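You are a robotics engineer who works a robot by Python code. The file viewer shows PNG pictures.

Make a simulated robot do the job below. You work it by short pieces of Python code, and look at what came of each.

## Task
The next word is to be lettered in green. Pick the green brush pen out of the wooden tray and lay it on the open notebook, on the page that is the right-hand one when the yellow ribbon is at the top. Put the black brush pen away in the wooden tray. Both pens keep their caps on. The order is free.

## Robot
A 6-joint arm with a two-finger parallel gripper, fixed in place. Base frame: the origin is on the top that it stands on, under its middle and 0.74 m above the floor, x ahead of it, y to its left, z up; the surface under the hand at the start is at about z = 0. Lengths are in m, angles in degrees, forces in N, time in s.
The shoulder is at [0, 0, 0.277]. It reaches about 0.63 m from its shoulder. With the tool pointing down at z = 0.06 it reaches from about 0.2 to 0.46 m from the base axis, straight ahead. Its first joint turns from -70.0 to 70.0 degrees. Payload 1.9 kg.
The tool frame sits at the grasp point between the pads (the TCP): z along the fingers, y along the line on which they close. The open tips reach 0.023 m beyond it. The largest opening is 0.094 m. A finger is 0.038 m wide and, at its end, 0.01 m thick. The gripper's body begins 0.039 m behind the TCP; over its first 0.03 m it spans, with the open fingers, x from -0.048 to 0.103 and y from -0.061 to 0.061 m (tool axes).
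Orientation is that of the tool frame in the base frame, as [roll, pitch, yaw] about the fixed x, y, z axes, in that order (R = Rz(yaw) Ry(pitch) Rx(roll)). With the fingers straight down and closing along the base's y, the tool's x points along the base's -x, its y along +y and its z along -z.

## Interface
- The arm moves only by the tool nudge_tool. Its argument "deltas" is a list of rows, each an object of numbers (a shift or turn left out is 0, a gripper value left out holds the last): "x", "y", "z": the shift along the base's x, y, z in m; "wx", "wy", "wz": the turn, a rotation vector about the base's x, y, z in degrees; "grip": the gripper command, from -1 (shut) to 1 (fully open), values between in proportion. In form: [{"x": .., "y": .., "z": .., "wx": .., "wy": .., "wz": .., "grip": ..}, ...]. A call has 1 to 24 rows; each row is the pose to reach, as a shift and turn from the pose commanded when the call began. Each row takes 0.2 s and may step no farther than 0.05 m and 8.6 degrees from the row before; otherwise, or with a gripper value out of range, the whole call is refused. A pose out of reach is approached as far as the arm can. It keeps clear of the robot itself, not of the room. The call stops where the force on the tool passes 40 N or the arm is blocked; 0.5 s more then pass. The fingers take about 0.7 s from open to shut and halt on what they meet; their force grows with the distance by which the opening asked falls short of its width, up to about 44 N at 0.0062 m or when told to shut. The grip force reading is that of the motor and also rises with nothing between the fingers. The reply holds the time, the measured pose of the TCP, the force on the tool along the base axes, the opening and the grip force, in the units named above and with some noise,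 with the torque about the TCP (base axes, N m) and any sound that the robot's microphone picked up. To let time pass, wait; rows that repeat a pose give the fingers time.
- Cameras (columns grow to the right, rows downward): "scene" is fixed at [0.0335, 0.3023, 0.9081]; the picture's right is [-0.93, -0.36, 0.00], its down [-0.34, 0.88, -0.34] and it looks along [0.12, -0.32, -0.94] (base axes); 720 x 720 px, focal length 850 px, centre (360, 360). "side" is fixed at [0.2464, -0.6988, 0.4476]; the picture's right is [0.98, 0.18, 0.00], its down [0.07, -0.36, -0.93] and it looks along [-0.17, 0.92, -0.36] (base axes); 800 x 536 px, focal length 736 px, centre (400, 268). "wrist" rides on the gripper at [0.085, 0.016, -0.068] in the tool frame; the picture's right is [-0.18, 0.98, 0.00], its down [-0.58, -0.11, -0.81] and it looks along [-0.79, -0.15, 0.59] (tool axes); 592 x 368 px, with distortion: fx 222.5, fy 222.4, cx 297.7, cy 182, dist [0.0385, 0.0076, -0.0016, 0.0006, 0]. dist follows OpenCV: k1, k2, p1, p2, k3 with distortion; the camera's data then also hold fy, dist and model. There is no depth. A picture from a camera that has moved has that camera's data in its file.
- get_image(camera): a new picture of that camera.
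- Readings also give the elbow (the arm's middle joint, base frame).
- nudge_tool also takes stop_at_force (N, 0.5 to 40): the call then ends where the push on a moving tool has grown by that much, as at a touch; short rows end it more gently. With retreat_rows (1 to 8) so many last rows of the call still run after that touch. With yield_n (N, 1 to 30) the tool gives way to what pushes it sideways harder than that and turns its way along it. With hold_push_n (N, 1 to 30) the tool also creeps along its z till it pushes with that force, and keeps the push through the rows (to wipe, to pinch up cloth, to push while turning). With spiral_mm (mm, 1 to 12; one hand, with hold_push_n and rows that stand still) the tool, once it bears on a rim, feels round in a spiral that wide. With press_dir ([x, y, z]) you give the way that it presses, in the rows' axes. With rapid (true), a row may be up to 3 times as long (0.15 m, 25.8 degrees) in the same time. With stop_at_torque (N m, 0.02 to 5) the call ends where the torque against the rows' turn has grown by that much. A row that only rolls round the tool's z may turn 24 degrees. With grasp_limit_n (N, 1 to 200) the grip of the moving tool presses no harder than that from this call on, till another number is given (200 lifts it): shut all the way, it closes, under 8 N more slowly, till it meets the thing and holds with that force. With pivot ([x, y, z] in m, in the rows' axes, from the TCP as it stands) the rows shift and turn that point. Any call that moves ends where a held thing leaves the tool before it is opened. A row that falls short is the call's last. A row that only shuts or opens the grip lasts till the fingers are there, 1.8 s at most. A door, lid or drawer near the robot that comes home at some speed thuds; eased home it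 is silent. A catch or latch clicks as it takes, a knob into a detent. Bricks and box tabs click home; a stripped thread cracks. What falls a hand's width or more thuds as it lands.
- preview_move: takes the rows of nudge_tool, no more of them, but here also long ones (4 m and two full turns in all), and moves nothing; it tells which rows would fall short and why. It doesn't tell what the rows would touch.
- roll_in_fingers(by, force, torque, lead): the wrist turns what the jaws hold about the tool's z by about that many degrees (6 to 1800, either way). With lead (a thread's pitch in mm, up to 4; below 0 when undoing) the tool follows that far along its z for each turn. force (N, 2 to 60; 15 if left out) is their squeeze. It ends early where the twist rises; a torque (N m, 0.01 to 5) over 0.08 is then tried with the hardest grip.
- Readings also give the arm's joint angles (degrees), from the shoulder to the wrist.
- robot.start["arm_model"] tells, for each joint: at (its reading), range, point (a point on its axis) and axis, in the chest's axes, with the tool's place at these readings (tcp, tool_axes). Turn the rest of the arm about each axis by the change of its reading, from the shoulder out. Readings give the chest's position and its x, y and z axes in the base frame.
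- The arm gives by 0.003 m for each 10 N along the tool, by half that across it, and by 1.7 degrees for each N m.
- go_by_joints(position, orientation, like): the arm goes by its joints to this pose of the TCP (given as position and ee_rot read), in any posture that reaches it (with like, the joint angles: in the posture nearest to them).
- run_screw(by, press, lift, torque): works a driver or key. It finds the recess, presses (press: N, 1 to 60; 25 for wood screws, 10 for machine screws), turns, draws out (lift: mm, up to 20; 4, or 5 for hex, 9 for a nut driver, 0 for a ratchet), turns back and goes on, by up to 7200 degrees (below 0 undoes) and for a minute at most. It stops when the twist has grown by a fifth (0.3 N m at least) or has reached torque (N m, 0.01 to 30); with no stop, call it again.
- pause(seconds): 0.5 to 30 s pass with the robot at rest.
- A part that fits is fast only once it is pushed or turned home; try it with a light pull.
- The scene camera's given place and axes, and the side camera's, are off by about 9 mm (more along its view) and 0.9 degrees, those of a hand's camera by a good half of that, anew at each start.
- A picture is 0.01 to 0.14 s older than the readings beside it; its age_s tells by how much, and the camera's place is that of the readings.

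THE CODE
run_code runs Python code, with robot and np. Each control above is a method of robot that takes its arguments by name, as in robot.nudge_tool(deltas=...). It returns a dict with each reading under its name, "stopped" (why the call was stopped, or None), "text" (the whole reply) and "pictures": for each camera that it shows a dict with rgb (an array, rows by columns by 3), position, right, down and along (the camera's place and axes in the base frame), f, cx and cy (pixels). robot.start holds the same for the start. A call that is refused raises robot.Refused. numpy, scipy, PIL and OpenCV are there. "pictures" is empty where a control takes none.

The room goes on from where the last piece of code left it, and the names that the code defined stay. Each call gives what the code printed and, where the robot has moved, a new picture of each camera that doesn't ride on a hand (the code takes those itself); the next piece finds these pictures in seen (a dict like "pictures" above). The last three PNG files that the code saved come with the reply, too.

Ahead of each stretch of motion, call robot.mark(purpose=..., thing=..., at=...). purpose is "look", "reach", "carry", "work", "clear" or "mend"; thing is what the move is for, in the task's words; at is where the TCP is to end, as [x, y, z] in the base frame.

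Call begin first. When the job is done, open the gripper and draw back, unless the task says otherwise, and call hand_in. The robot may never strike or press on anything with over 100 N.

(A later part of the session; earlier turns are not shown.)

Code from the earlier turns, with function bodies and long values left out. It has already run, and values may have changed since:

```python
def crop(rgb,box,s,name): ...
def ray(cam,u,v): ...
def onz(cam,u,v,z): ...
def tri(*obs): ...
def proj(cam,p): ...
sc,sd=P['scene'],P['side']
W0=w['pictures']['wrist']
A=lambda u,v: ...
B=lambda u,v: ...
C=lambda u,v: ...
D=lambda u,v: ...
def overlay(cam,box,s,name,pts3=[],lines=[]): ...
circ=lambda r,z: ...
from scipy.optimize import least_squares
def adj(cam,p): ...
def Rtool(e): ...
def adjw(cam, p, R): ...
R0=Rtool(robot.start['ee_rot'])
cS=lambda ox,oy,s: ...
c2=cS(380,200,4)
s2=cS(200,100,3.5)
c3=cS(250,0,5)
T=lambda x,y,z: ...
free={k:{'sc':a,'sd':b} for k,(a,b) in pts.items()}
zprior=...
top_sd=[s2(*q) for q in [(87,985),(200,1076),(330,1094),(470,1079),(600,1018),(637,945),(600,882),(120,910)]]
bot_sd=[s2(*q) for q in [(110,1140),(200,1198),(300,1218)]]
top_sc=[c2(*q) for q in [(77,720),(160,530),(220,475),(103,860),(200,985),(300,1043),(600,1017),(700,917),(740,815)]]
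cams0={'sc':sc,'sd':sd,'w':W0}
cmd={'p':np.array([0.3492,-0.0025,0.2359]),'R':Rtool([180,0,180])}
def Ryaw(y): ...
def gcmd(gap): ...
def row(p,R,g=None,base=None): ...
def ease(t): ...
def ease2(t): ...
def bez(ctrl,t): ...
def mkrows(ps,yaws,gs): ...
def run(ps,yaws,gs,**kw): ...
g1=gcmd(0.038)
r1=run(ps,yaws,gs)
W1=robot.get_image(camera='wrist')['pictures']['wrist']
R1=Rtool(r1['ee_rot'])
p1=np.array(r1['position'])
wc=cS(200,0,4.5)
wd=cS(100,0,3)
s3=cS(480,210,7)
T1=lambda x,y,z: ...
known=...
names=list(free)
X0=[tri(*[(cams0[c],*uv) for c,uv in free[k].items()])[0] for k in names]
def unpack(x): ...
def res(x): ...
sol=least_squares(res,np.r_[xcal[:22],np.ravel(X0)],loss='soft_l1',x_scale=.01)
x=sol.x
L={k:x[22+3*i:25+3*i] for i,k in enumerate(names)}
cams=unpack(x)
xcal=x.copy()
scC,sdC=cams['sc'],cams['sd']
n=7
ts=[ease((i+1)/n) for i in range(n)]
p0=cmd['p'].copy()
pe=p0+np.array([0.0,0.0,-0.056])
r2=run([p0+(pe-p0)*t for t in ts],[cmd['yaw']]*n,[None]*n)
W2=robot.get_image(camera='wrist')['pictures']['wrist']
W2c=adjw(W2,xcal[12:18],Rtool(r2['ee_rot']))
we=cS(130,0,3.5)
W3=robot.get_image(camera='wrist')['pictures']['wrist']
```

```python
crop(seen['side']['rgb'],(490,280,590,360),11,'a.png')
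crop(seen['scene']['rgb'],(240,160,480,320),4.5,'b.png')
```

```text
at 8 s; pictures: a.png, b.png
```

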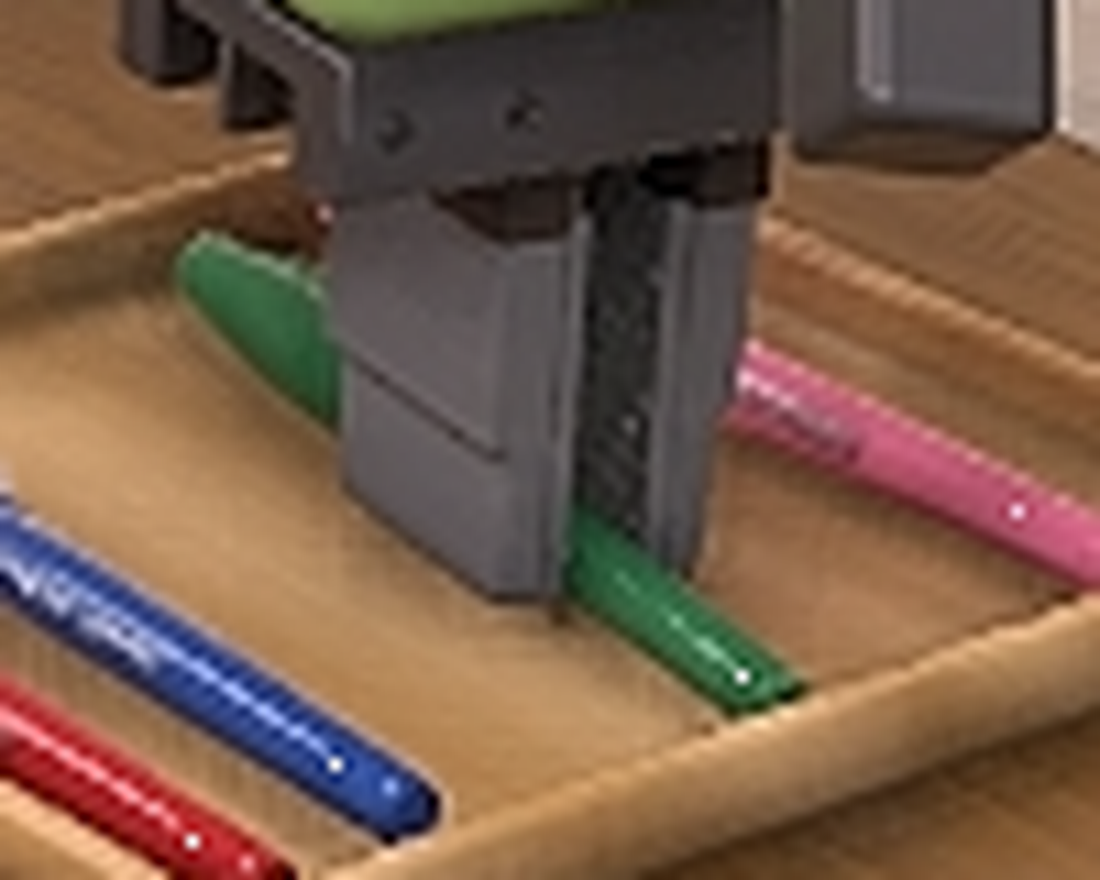

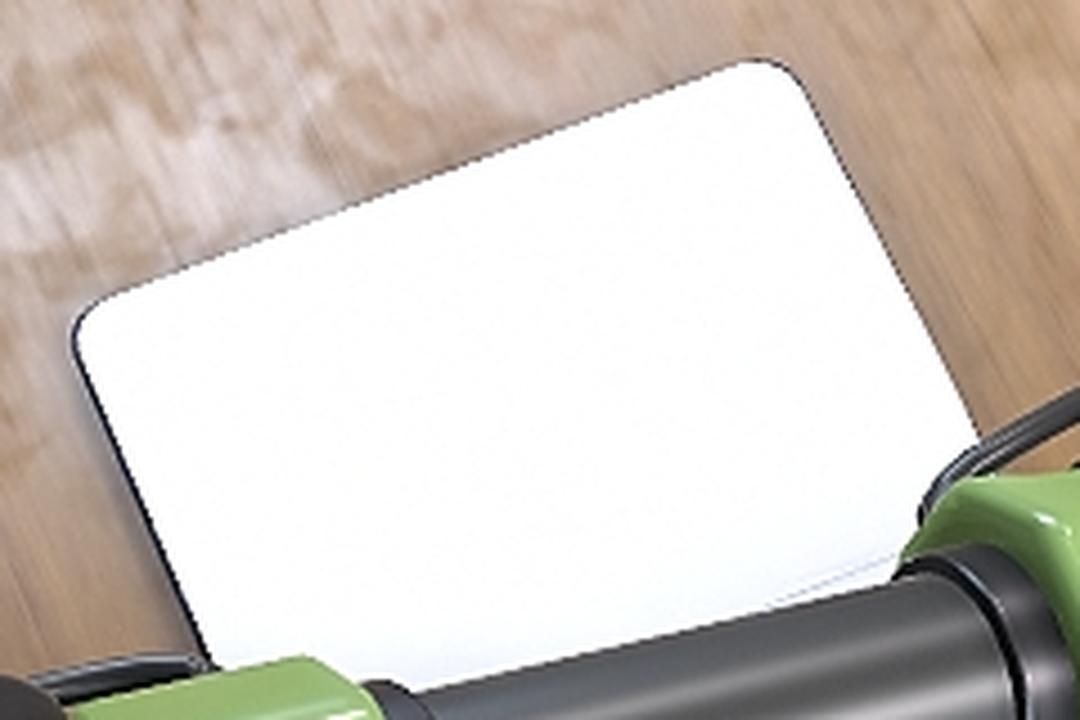

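```python
c5=cS(240,160,4.5)
st=onz(scC,*C(252,620),.006); sb=onz(sdC,*D(226,537),.006)
tr=onz(scC,*c5(63,313),.010); br=onz(scC,*c5(786,48),.010)
print(st,sb,tr,br)
ctr=(st+sb+tr+br)/4; up=((st-sb)+(tr-br))[:2]; up/=np.linalg.norm(up); rt=np.array([up[1],-up[0]])
yawN=np.degrees(np.arctan2(up[1],up[0]))+180
N=ctr[:2]+0.005*rt-0.004*up
print(ctr,N,yawN,np.linalg.norm(N))
p0=cmd['p'].copy(); y0=cmd['yaw']
pe=np.r_[N,0.050]
ctrl=[p0,p0+[0,0,0.09],np.array([0.27,0.17,0.13]),np.array([0.27,-0.02,0.11]),np.r_[N,0.125],pe]
n=24; ts=[ease2((i+1)/n) for i in range(n)]
ts=[0.75*ease((i+1)/n)+0.25*(i+1)/n for i in range(n)]
ps=[bez(ctrl,t) for t in ts]
yaws=[y0+(yawN-y0)*ease(np.clip((t-0.08)/0.87,0,1)) for t in ts]
print(np.c_[ps,yaws])
rows=mkrows(ps,yaws,[None]*n)
print(robot.preview_move(deltas=rows)['text'])
```

```text
[0.2043 0.0104 0.006 ] [ 0.0625 -0.1303  0.006 ] [ 0.3069 -0.09    0.01  ] [ 0.1609 -0.2335  0.01  ]
[ 0.1836 -0.1109  0.008 ] [ 0.1843 -0.1172] 224.63542270360733 0.21842555742022632
[[  0.26     0.2421   0.035  303.7057]
 [  0.2601   0.2414   0.0433 303.7057]
 [  0.2603   0.2395   0.0532 303.7057]
 [  0.2606   0.2358   0.0641 303.6692]
 [  0.2612   0.2294   0.0751 303.0739]
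 [  0.2617   0.2195   0.0856 301.5284]
 [  0.2622   0.2053   0.0949 298.7858]
 [  0.2623   0.1864   0.1026 294.6844]
 [  0.2617   0.1628   0.1086 289.19  ]
 [  0.26     0.1349   0.1126 282.4225]
 [  0.2568   0.1036   0.1149 274.6598]
 [  0.2521   0.0703   0.1156 266.3109]
 [  0.2456   0.0366   0.1149 257.8641]
 [  0.2377   0.004    0.113  249.8173]
 [  0.2287  -0.0258   0.1098 242.6075]
 [  0.2193  -0.0517   0.1055 236.5535]
 [  0.2102  -0.073    0.1001 231.8233]
 [  0.202   -0.0894   0.0935 228.4307]
 [  0.1953  -0.1013   0.0859 226.2564]
 [  0.1903  -0.1091   0.0778 225.0872]
 [  0.187   -0.1138   0.0695 224.6602]
 [  0.1852  -0.1161   0.0616 224.6354]
 [  0.1845  -0.117    0.0549 224.6354]
 [  0.1843  -0.1172   0.05   224.6354]]
max step 0.0344 8.45
every row is in reach
at 8 s; pictures: scene, side
```

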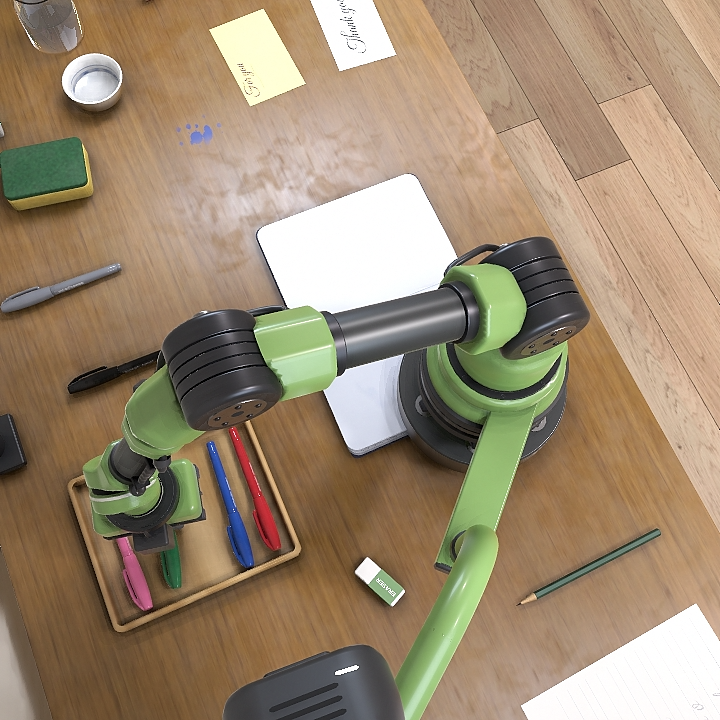

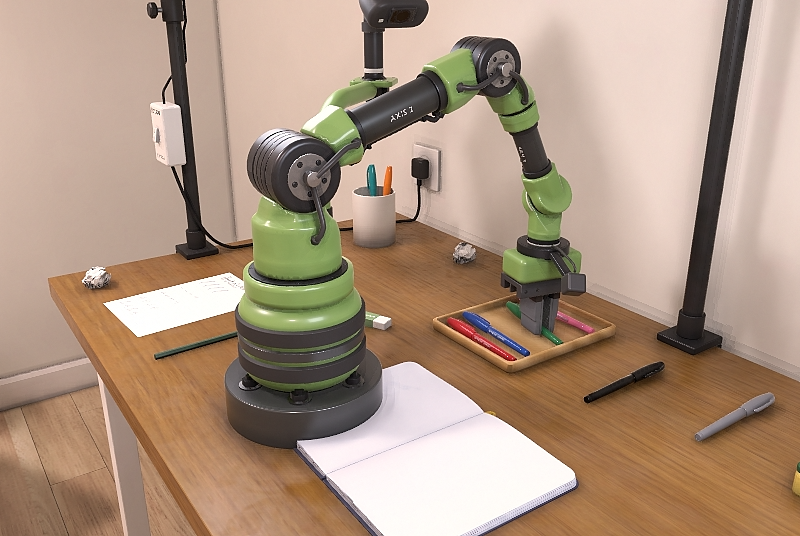

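```python
robot.mark(purpose='carry',thing='green brush pen',at=[float(N[0]),float(N[1]),0.035])
r4=run(ps,yaws,[None]*n)
W4=robot.get_image(camera='wrist')['pictures']['wrist']
crop(W4['rgb'],(0,0,592,368),2.2,'a.png')
```

```text
max step 0.0344 8.45
time_s: 13.7
position: [0.1841, -0.1175, 0.0499]
ee_rot: [179.9, 0.1, -135.1]
force: [-0.7, 0.2, -1.3]
moment: [0.03, 0.02, 0.01]
finger_gap: 0.0095
grip_force: 16.2
joint angles: [32.8, 50.6, 0.0, 135.1, 0.0, -6.5, -74.4]
elbow: [0.1804, -0.118, 0.4218]
joints allow a turn about the tool's z of: [250.0, -100.0]
chest position: [0.0009, 0.0005, 0.2767]
chest axes: [[1.0, 0.0, 0.0], [0.0, 1.0, 0.0], [0.0, 0.0, 1.0]]
at 14 s; pictures: scene, side, a.png
```

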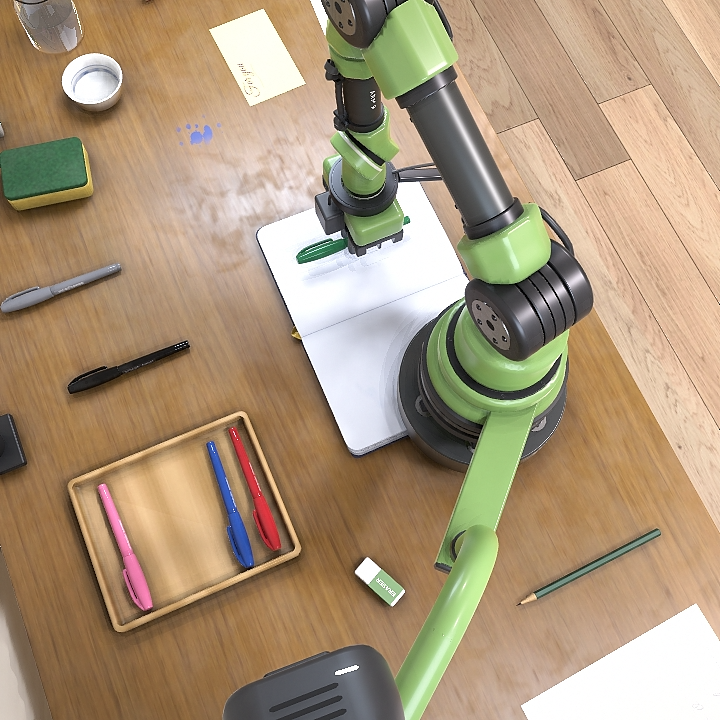

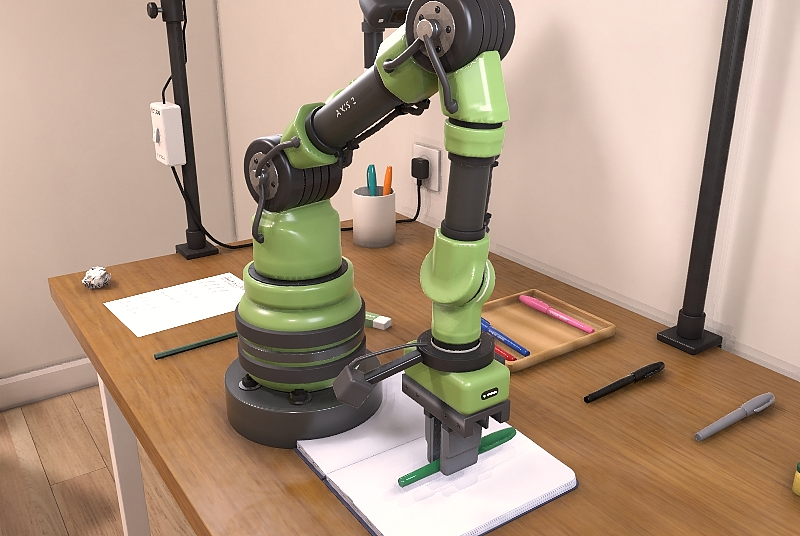

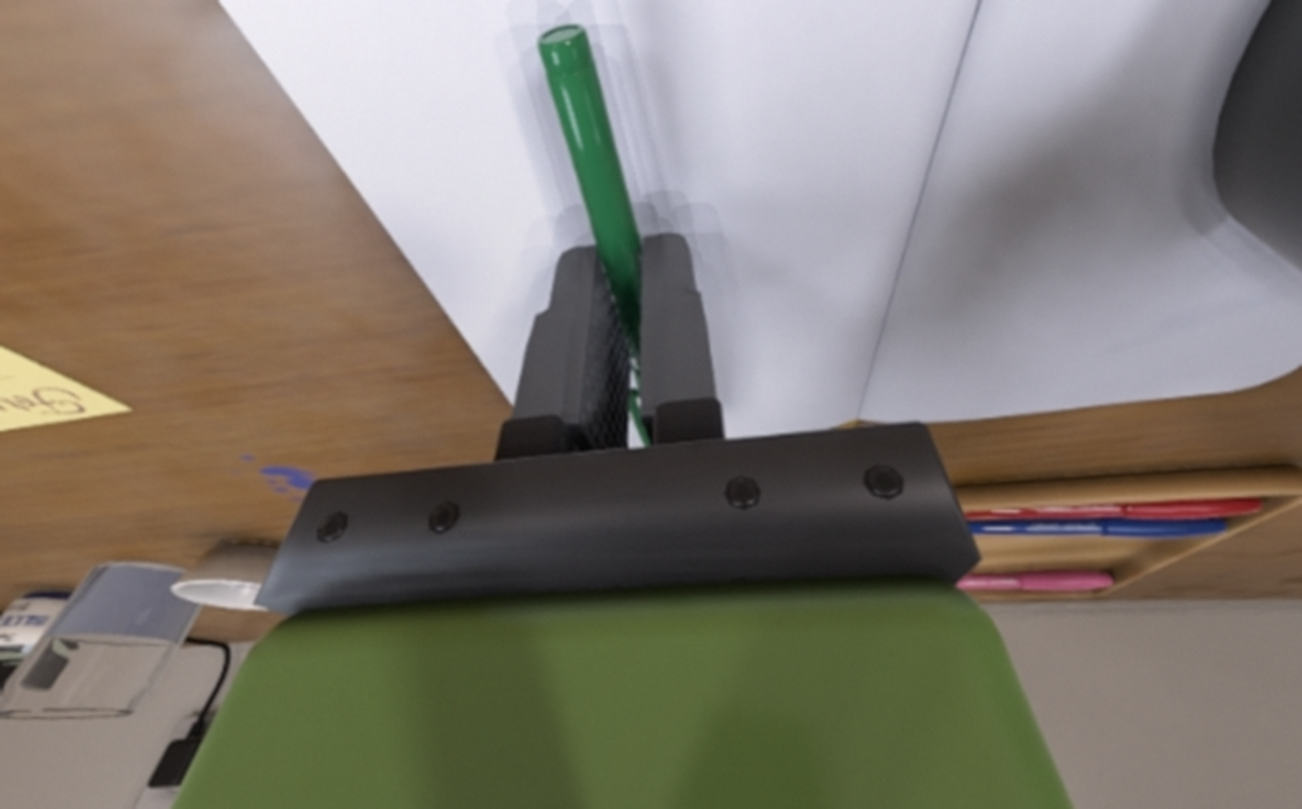

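```python
zs=[0.046,0.0425,0.040,0.038,0.0365,0.035,0.0338,0.0326,0.0314]
r5=run([np.r_[N,z] for z in zs],[cmd['yaw']]*len(zs),[None]*len(zs),stop_at_force=2.0)
W5=robot.get_image(camera='wrist')['pictures']['wrist']
crop(W5['rgb'],(130,0,470,230),3.5,'a.png')
crop(robot.get_image(camera='side')['pictures']['side']['rgb'],(380,400,540,520),7,'b.png')
```

```text
max step 0.004 0.0
time_s: 15.9
position: [0.1829, -0.1168, 0.0358]
ee_rot: [179.9, 0.1, -135.1]
force: [0.2, -1.4, 0.0]
moment: [-0.01, 0.04, -0.01]
finger_gap: 0.0095
grip_force: 15.9
joint angles: [32.6, 54.8, 0.0, 133.9, 1.8, -9.9, -74.4]
elbow: [0.1888, -0.1183, 0.4082]
joints allow a turn about the tool's z of: [250.0, -100.0]
chest position: [0.0009, 0.0005, 0.2767]
chest axes: [[1.0, 0.0, 0.0], [0.0, 1.0, 0.0], [0.0, 0.0, 1.0]]
stopped in row 9: the force on the tool changed by as much as was asked; the commanded pose now lies on the row's line, as far along as the tool got
at 16 s; pictures: scene, side, a.png, b.png
```

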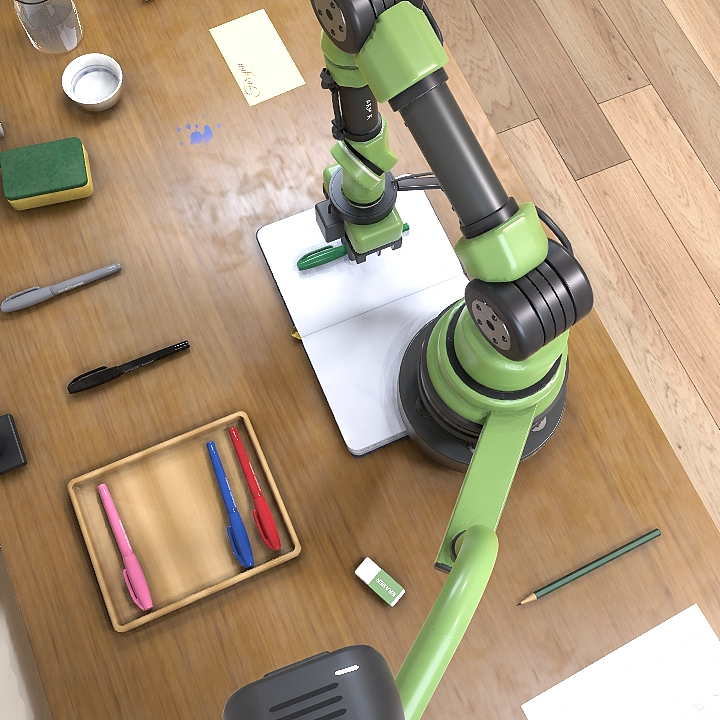

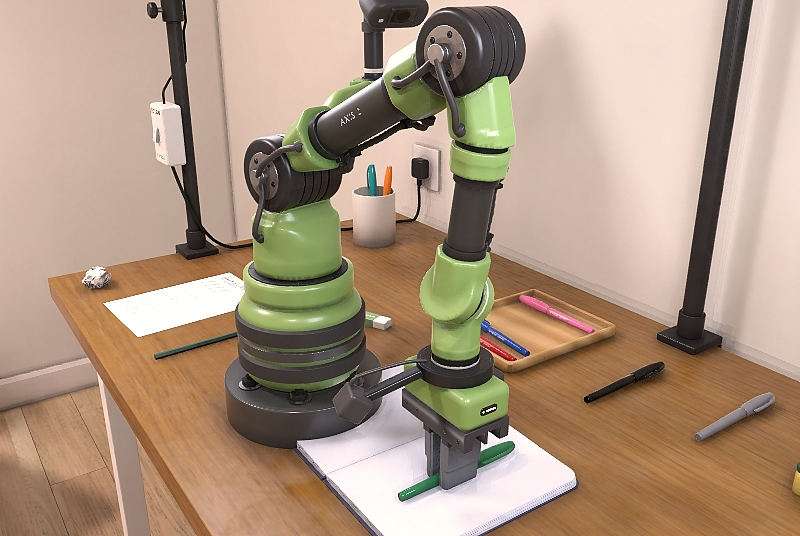

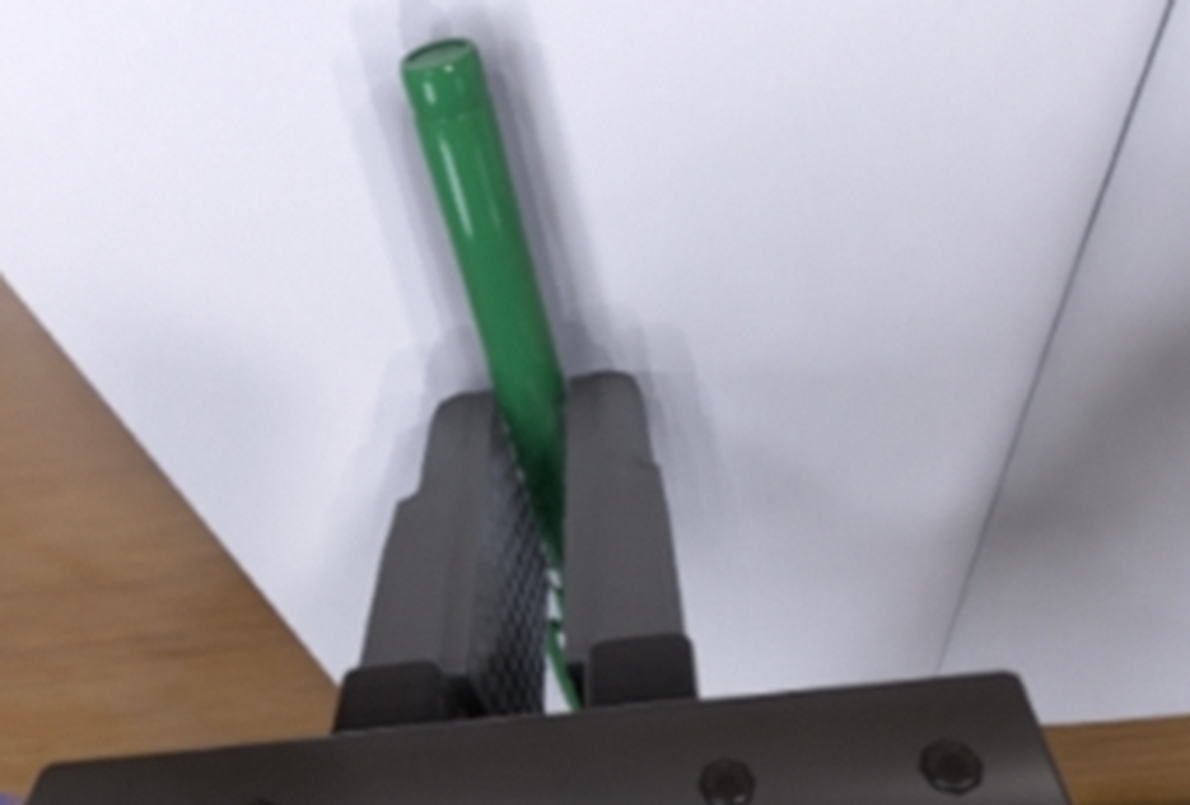

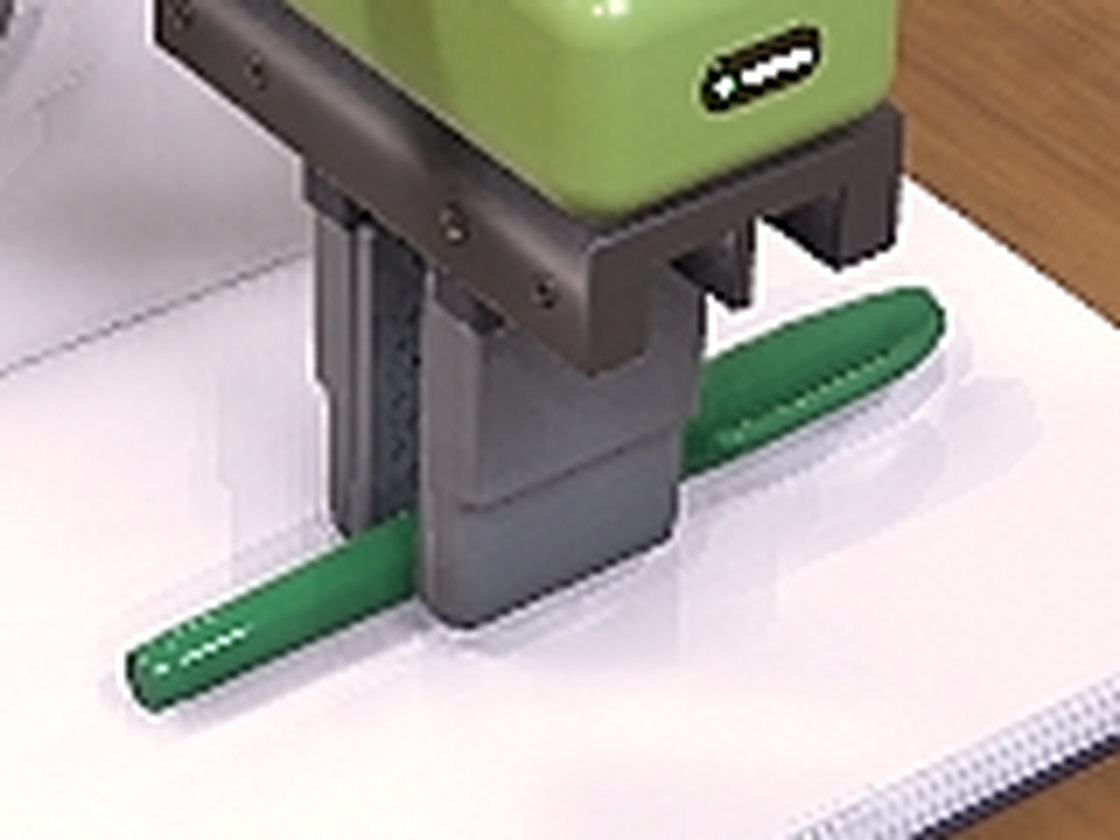

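```python
cmd['p']=np.r_[N,0.0358]; cmd['yaw']=yawN; cmd['R']=Ryaw(yawN)
robot.mark(purpose='clear',thing='green brush pen',at=[float(N[0]),float(N[1]),0.0358])
r6=run([cmd['p']],[cmd['yaw']],[g1])
W6=robot.get_image(camera='wrist')['pictures']['wrist']
crop(W6['rgb'],(130,0,470,230),3.5,'a.png')
```

```text
max step 0.0 0.0
time_s: 16.5
position: [0.1829, -0.1168, 0.0358]
ee_rot: [179.9, 0.1, -135.1]
force: [0.6, -0.3, 0.7]
mean force: [0.16, 0.04, 0.19]
moment: [0.0, 0.02, 0.0]
finger_gap: 0.0374
grip_force: 0.0
joint angles: [32.6, 54.8, 0.0, 133.9, 1.8, -9.9, -74.4]
elbow: [0.1888, -0.1183, 0.4082]
joints allow a turn about the tool's z of: [250.0, -100.0]
chest position: [0.0009, 0.0005, 0.2767]
chest axes: [[1.0, 0.0, 0.0], [0.0, 1.0, 0.0], [0.0, 0.0, 1.0]]
at 17 s; pictures: scene, side, a.png
```

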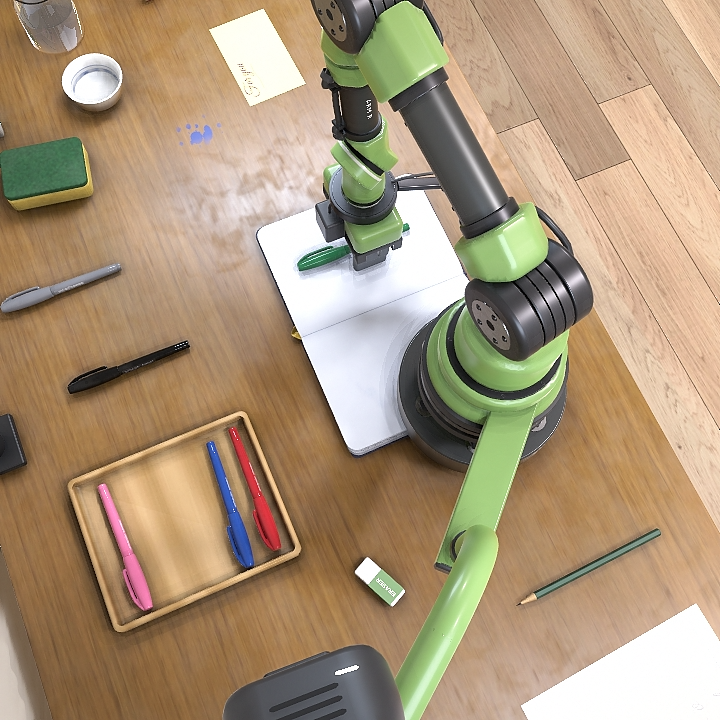

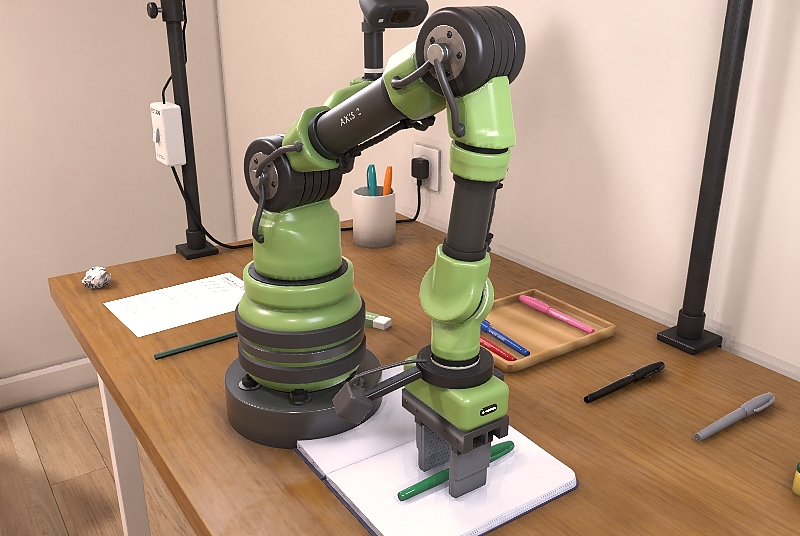

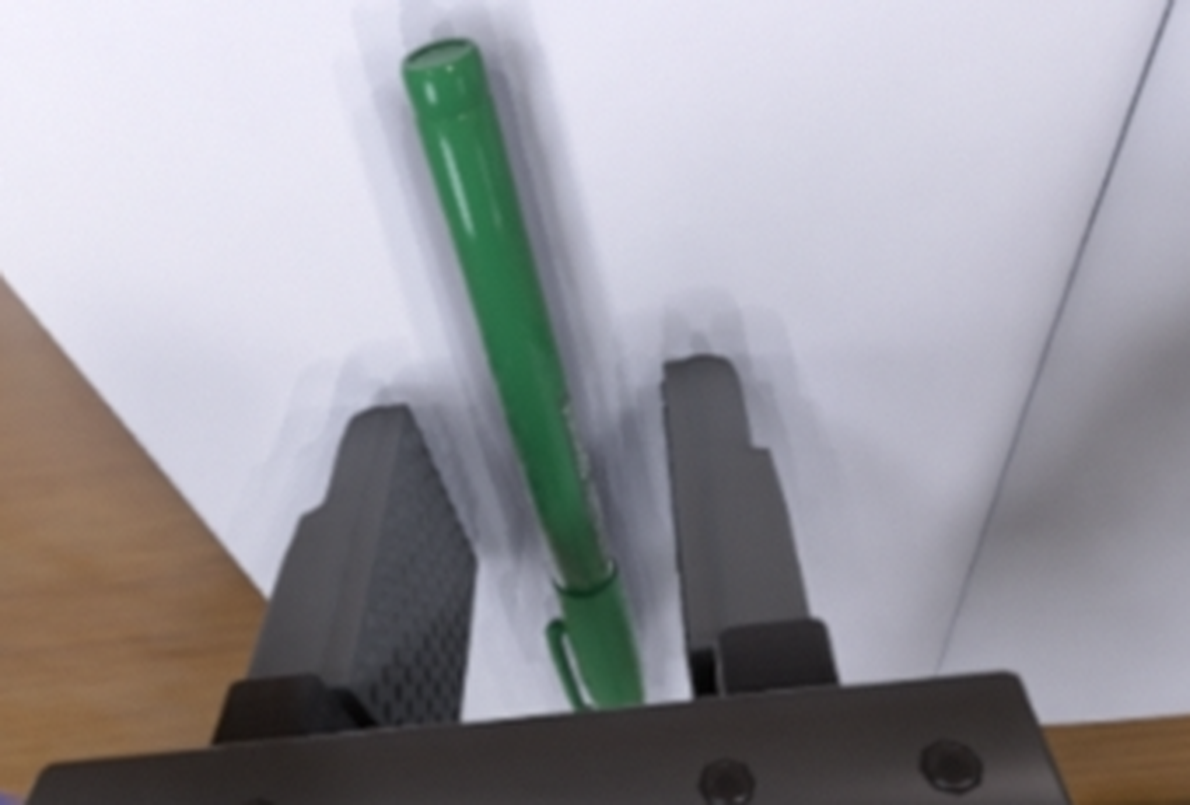

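```python
bt,bc=L['blk_tail'],L['blk_cap']
u=(bc-bt)[:2]; u/=np.linalg.norm(u)
K=bt[:2]+u*0.060; yawK=np.degrees(np.arctan2(u[1],u[0]))+180
print(K,yawK)
p0=cmd['p'].copy(); y0=cmd['yaw']; pe=np.r_[K,0.065]
ctrl=[p0,p0+[0,0,0.075],np.r_[(p0[:2]*0.6+K*0.4),0.125],np.r_[K,0.11],pe]
n=17; ts=[0.75*ease((i+1)/n)+0.25*(i+1)/n for i in range(n)]
ps=[bez(ctrl,t) for t in ts]; yaws=[y0+(yawK-y0)*t for t in ts]
print(np.array(ps))
pv=robot.preview_move(deltas=mkrows(ps,yaws,[None]*n))['text']; print(pv)
if 'every row is in reach' in pv:
    robot.mark(purpose='reach',thing='black brush pen',at=[float(K[0]),float(K[1]),0.025])
    r7=run(ps,yaws,[None]*n)
    W7=robot.get_image(camera='wrist')['pictures']['wrist']
    W7c=adjw(W7,xcal[12:18],Rtool(r7['ee_rot']))
    overlay(W7c,(130,0,470,230),3.5,'a.png',[L['blk_joint'],bc,bt],[[bt+(bc-bt)*t for t in np.linspace(0,1,10)]])
```

```text
[0.3611 0.1064] 224.91991403007862
[[ 0.1845 -0.117   0.042 ]
 [ 0.1856 -0.1156  0.0511]
 [ 0.1884 -0.112   0.0623]
 [ 0.1941 -0.1048  0.0743]
 [ 0.2035 -0.0929  0.0858]
 [ 0.217  -0.0758  0.0957]
 [ 0.2345 -0.0537  0.103 ]
 [ 0.255  -0.0277  0.1074]
 [ 0.2772  0.0004  0.1086]
 [ 0.2992  0.0282  0.1067]
 [ 0.3191  0.0534  0.1023]
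 [ 0.3355  0.0741  0.0961]
 [ 0.3475  0.0893  0.0888]
 [ 0.3552  0.099   0.0812]
 [ 0.3592  0.1041  0.0743]
 [ 0.3608  0.1061  0.0687]
 [ 0.3611  0.1064  0.065 ]]
max step 0.0358 0.02
every row is in reach
max step 0.0358 0.02
time_s: 20.3
position: [0.3609, 0.1069, 0.0651]
ee_rot: [179.9, 0.0, -135.1]
force: [-0.9, -0.1, 0.2]
moment: [0.03, -0.01, -0.04]
finger_gap: 0.0374
grip_force: 0.1
joint angles: [-16.5, 61.2, 0.0, 82.3, -10.8, 42.4, -39.6]
elbow: [0.2274, 0.0667, 0.3814]
joints allow a turn about the tool's z of: [210.0, -130.0]
chest position: [0.0009, 0.0005, 0.2767]
chest axes: [[1.0, 0.0, 0.0], [0.0, 1.0, 0.0], [0.0, 0.0, 1.0]]
at 20 s; pictures: scene, side, a.png
```

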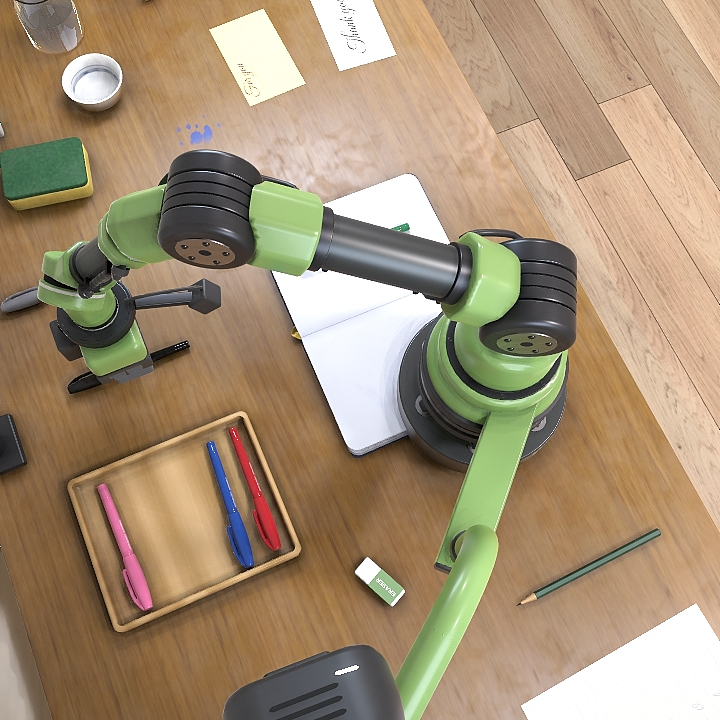

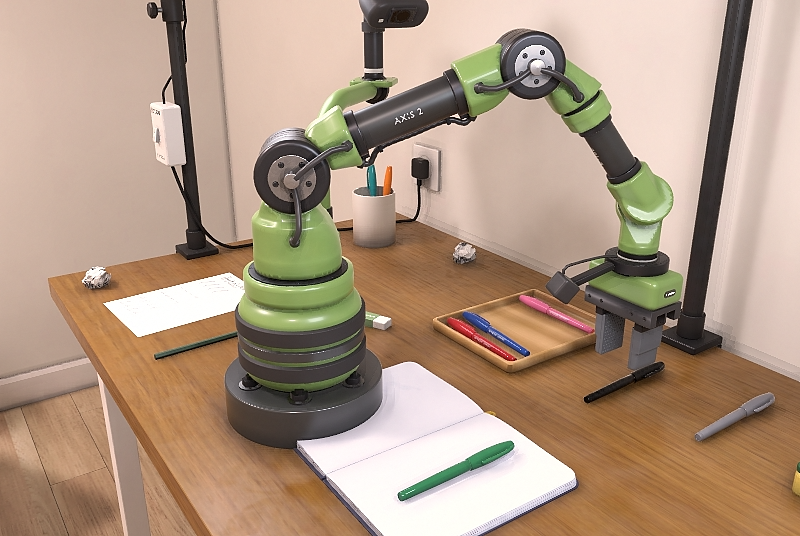

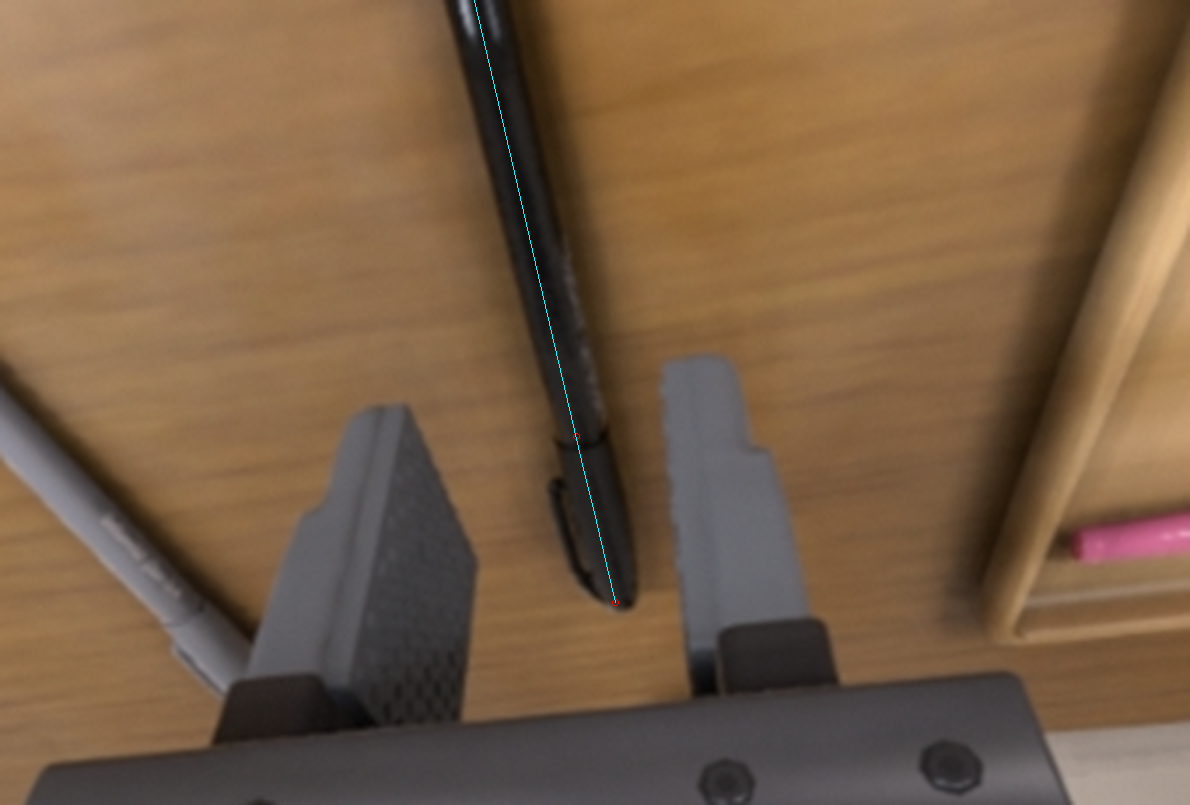

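```python
n=6; ts=[ease((i+1)/n) for i in range(n)]
p0=cmd['p'].copy(); pe=np.r_[K+0.0005*np.array([-.706,.708]),0.0247]
r8=run([p0+(pe-p0)*t for t in ts],[cmd['yaw']]*n,[None]*n)
W8=robot.get_image(camera='wrist')['pictures']['wrist']
crop(W8['rgb'],(130,0,470,230),3.5,'a.png')
crop(robot.get_image(camera='side')['pictures']['side']['rgb'],(570,330,680,420),10,'b.png')
```

```text
max step 0.0101 0.0
time_s: 21.9
position: [0.3599, 0.1063, 0.0234]
ee_rot: [179.9, 0.1, -135.1]
force: [0.4, -0.6, -0.9]
moment: [0.02, 0.02, 0.05]
finger_gap: 0.0374
grip_force: 0.0
joint angles: [-16.4, 68.0, 0.0, 80.1, -9.2, 37.0, -38.3]
elbow: [0.2364, 0.0689, 0.3501]
joints allow a turn about the tool's z of: [210.0, -130.0]
chest position: [0.0009, 0.0005, 0.2767]
chest axes: [[1.0, 0.0, 0.0], [0.0, 1.0, 0.0], [0.0, 0.0, 1.0]]
at 22 s; pictures: scene, side, a.png, b.png
```

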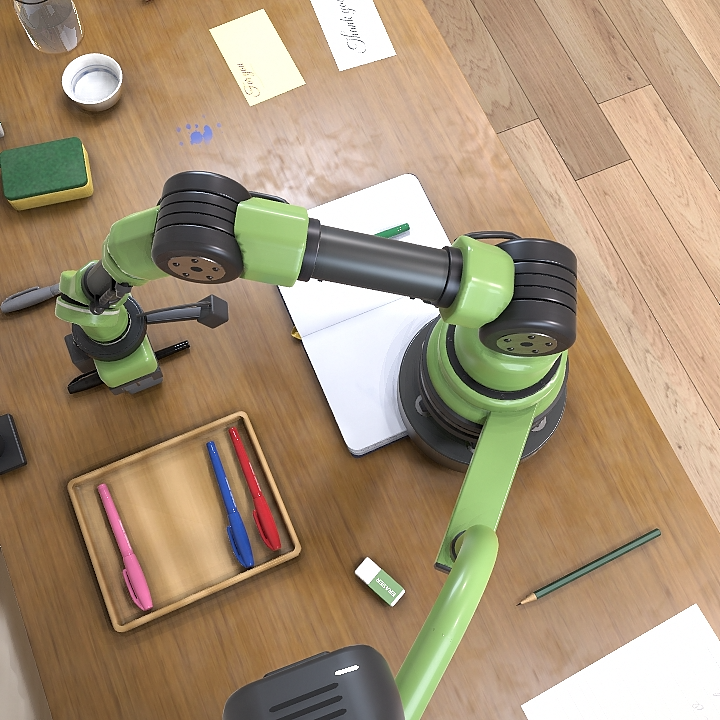

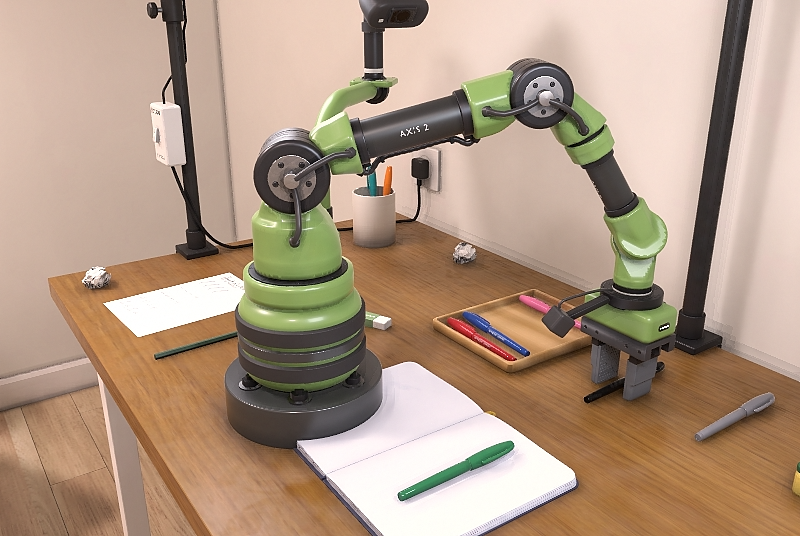

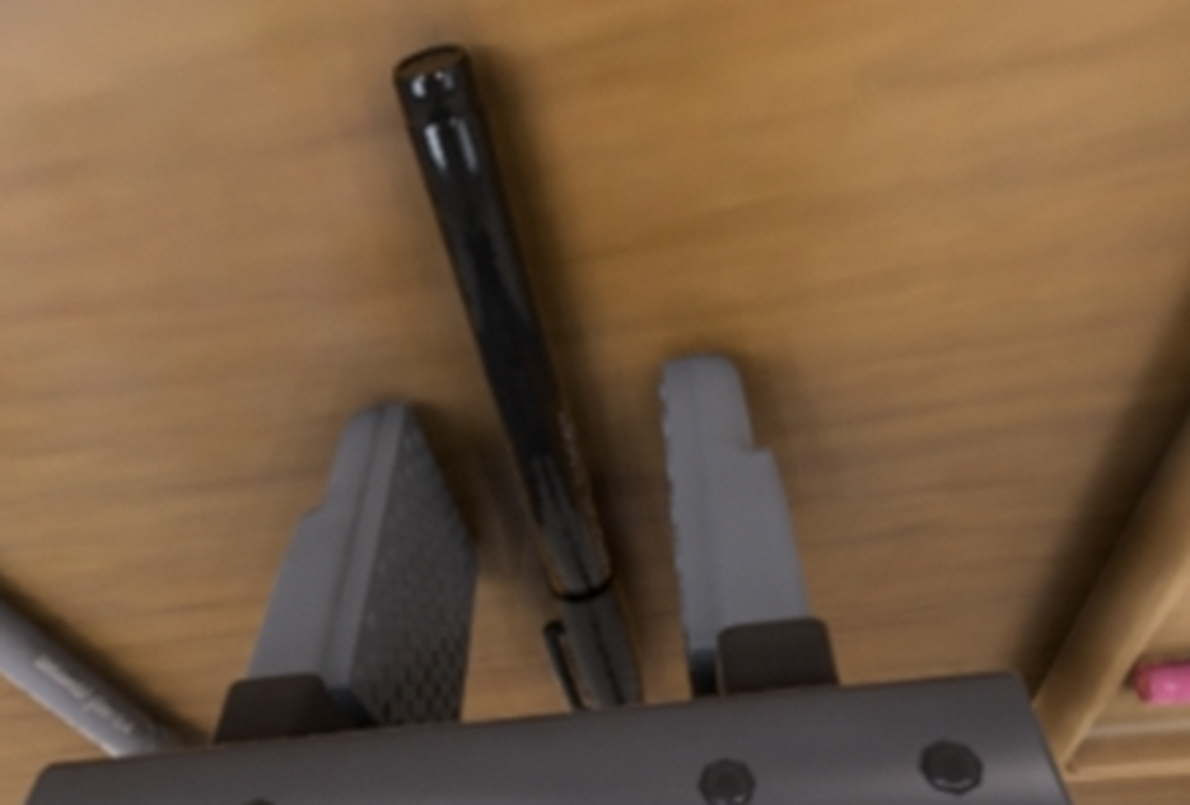

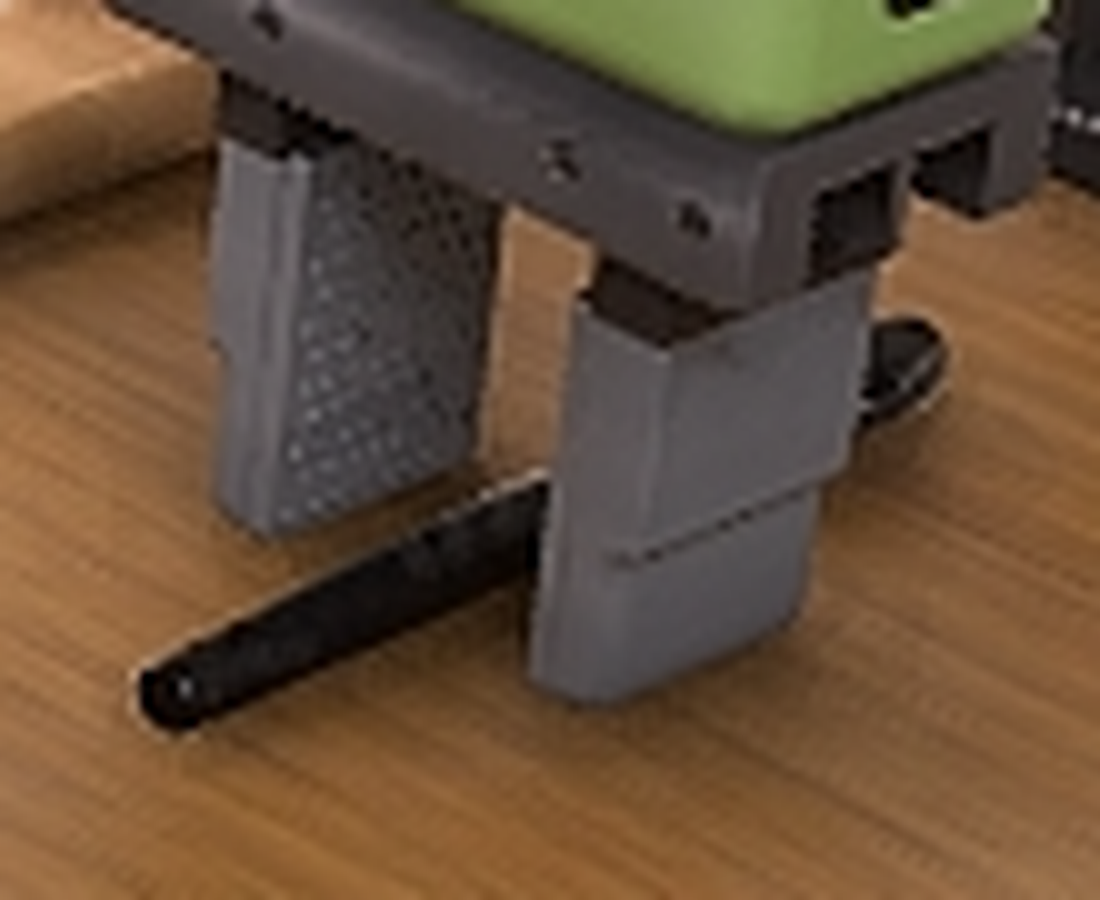

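```python
r9=run([cmd['p']],[cmd['yaw']],[-1.0],grasp_limit_n=16)
W9=robot.get_image(camera='wrist')['pictures']['wrist']
crop(W9['rgb'],(130,0,470,230),3.5,'a.png')
SC9=robot.get_image(camera='scene')['pictures']['scene']
tA,tB,tC,tD=[L['tray'+k] for k in 'ABCD']
tc=(tA+tB+tC+tD)/4
ax=((tC-tB)+(tD-tA))[:2]; ax/=np.linalg.norm(ax); lat=np.array([ax[1],-ax[0]])
print(tc,np.degrees(np.arctan2(ax[1],ax[0])))
for k in ['trayA','trayB','trayC','trayD','grn_tail','grn_cap','pink_tail','pink_cap','blue_tail','blue_cap','red_cap']:
    d=(L[k]-tc)[:2]; print(k,round(d@ax,4),round(d@lat,4))
pc=tc[:2]+0.012*lat
overlay(dict(scC,rgb=SC9['rgb']),(50,395,320,645),4.2,'b.png',[tA,tB,tC,tD],[[np.r_[pc-0.069*ax,.01],np.r_[pc+0.069*ax,.01]]])
```

```text
max step 0.0 0.0
time_s: 24.1
position: [0.3598, 0.1062, 0.0233]
ee_rot: [179.9, 0.1, -135.1]
force: [0.7, -0.1, 0.5]
mean force: [-0.07, 0.09, 0.19]
moment: [-0.01, -0.03, 0.02]
finger_gap: 0.0095
grip_force: 18.6
joint angles: [-16.4, 68.1, 0.0, 80.1, -9.2, 36.9, -38.3]
elbow: [0.2364, 0.0689, 0.3501]
joints allow a turn about the tool's z of: [210.0, -130.0]
chest position: [0.0009, 0.0005, 0.2767]
chest axes: [[1.0, 0.0, 0.0], [0.0, 1.0, 0.0], [0.0, 0.0, 1.0]]
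[0.2398 0.24   0.0132] 135.16067213995603
trayA -0.0785 -0.0964
trayB -0.0801 0.0964
trayC 0.0795 0.0968
trayD 0.0791 -0.0968
grn_tail -0.0705 0.0038
grn_cap 0.0648 0.0307
pink_tail -0.0664 0.0682
pink_cap 0.0731 0.0639
blue_tail -0.0645 -0.0521
blue_cap 0.0752 -0.0435
red_cap 0.0695 -0.0759
at 24 s; pictures: scene, side, a.png, b.png
```

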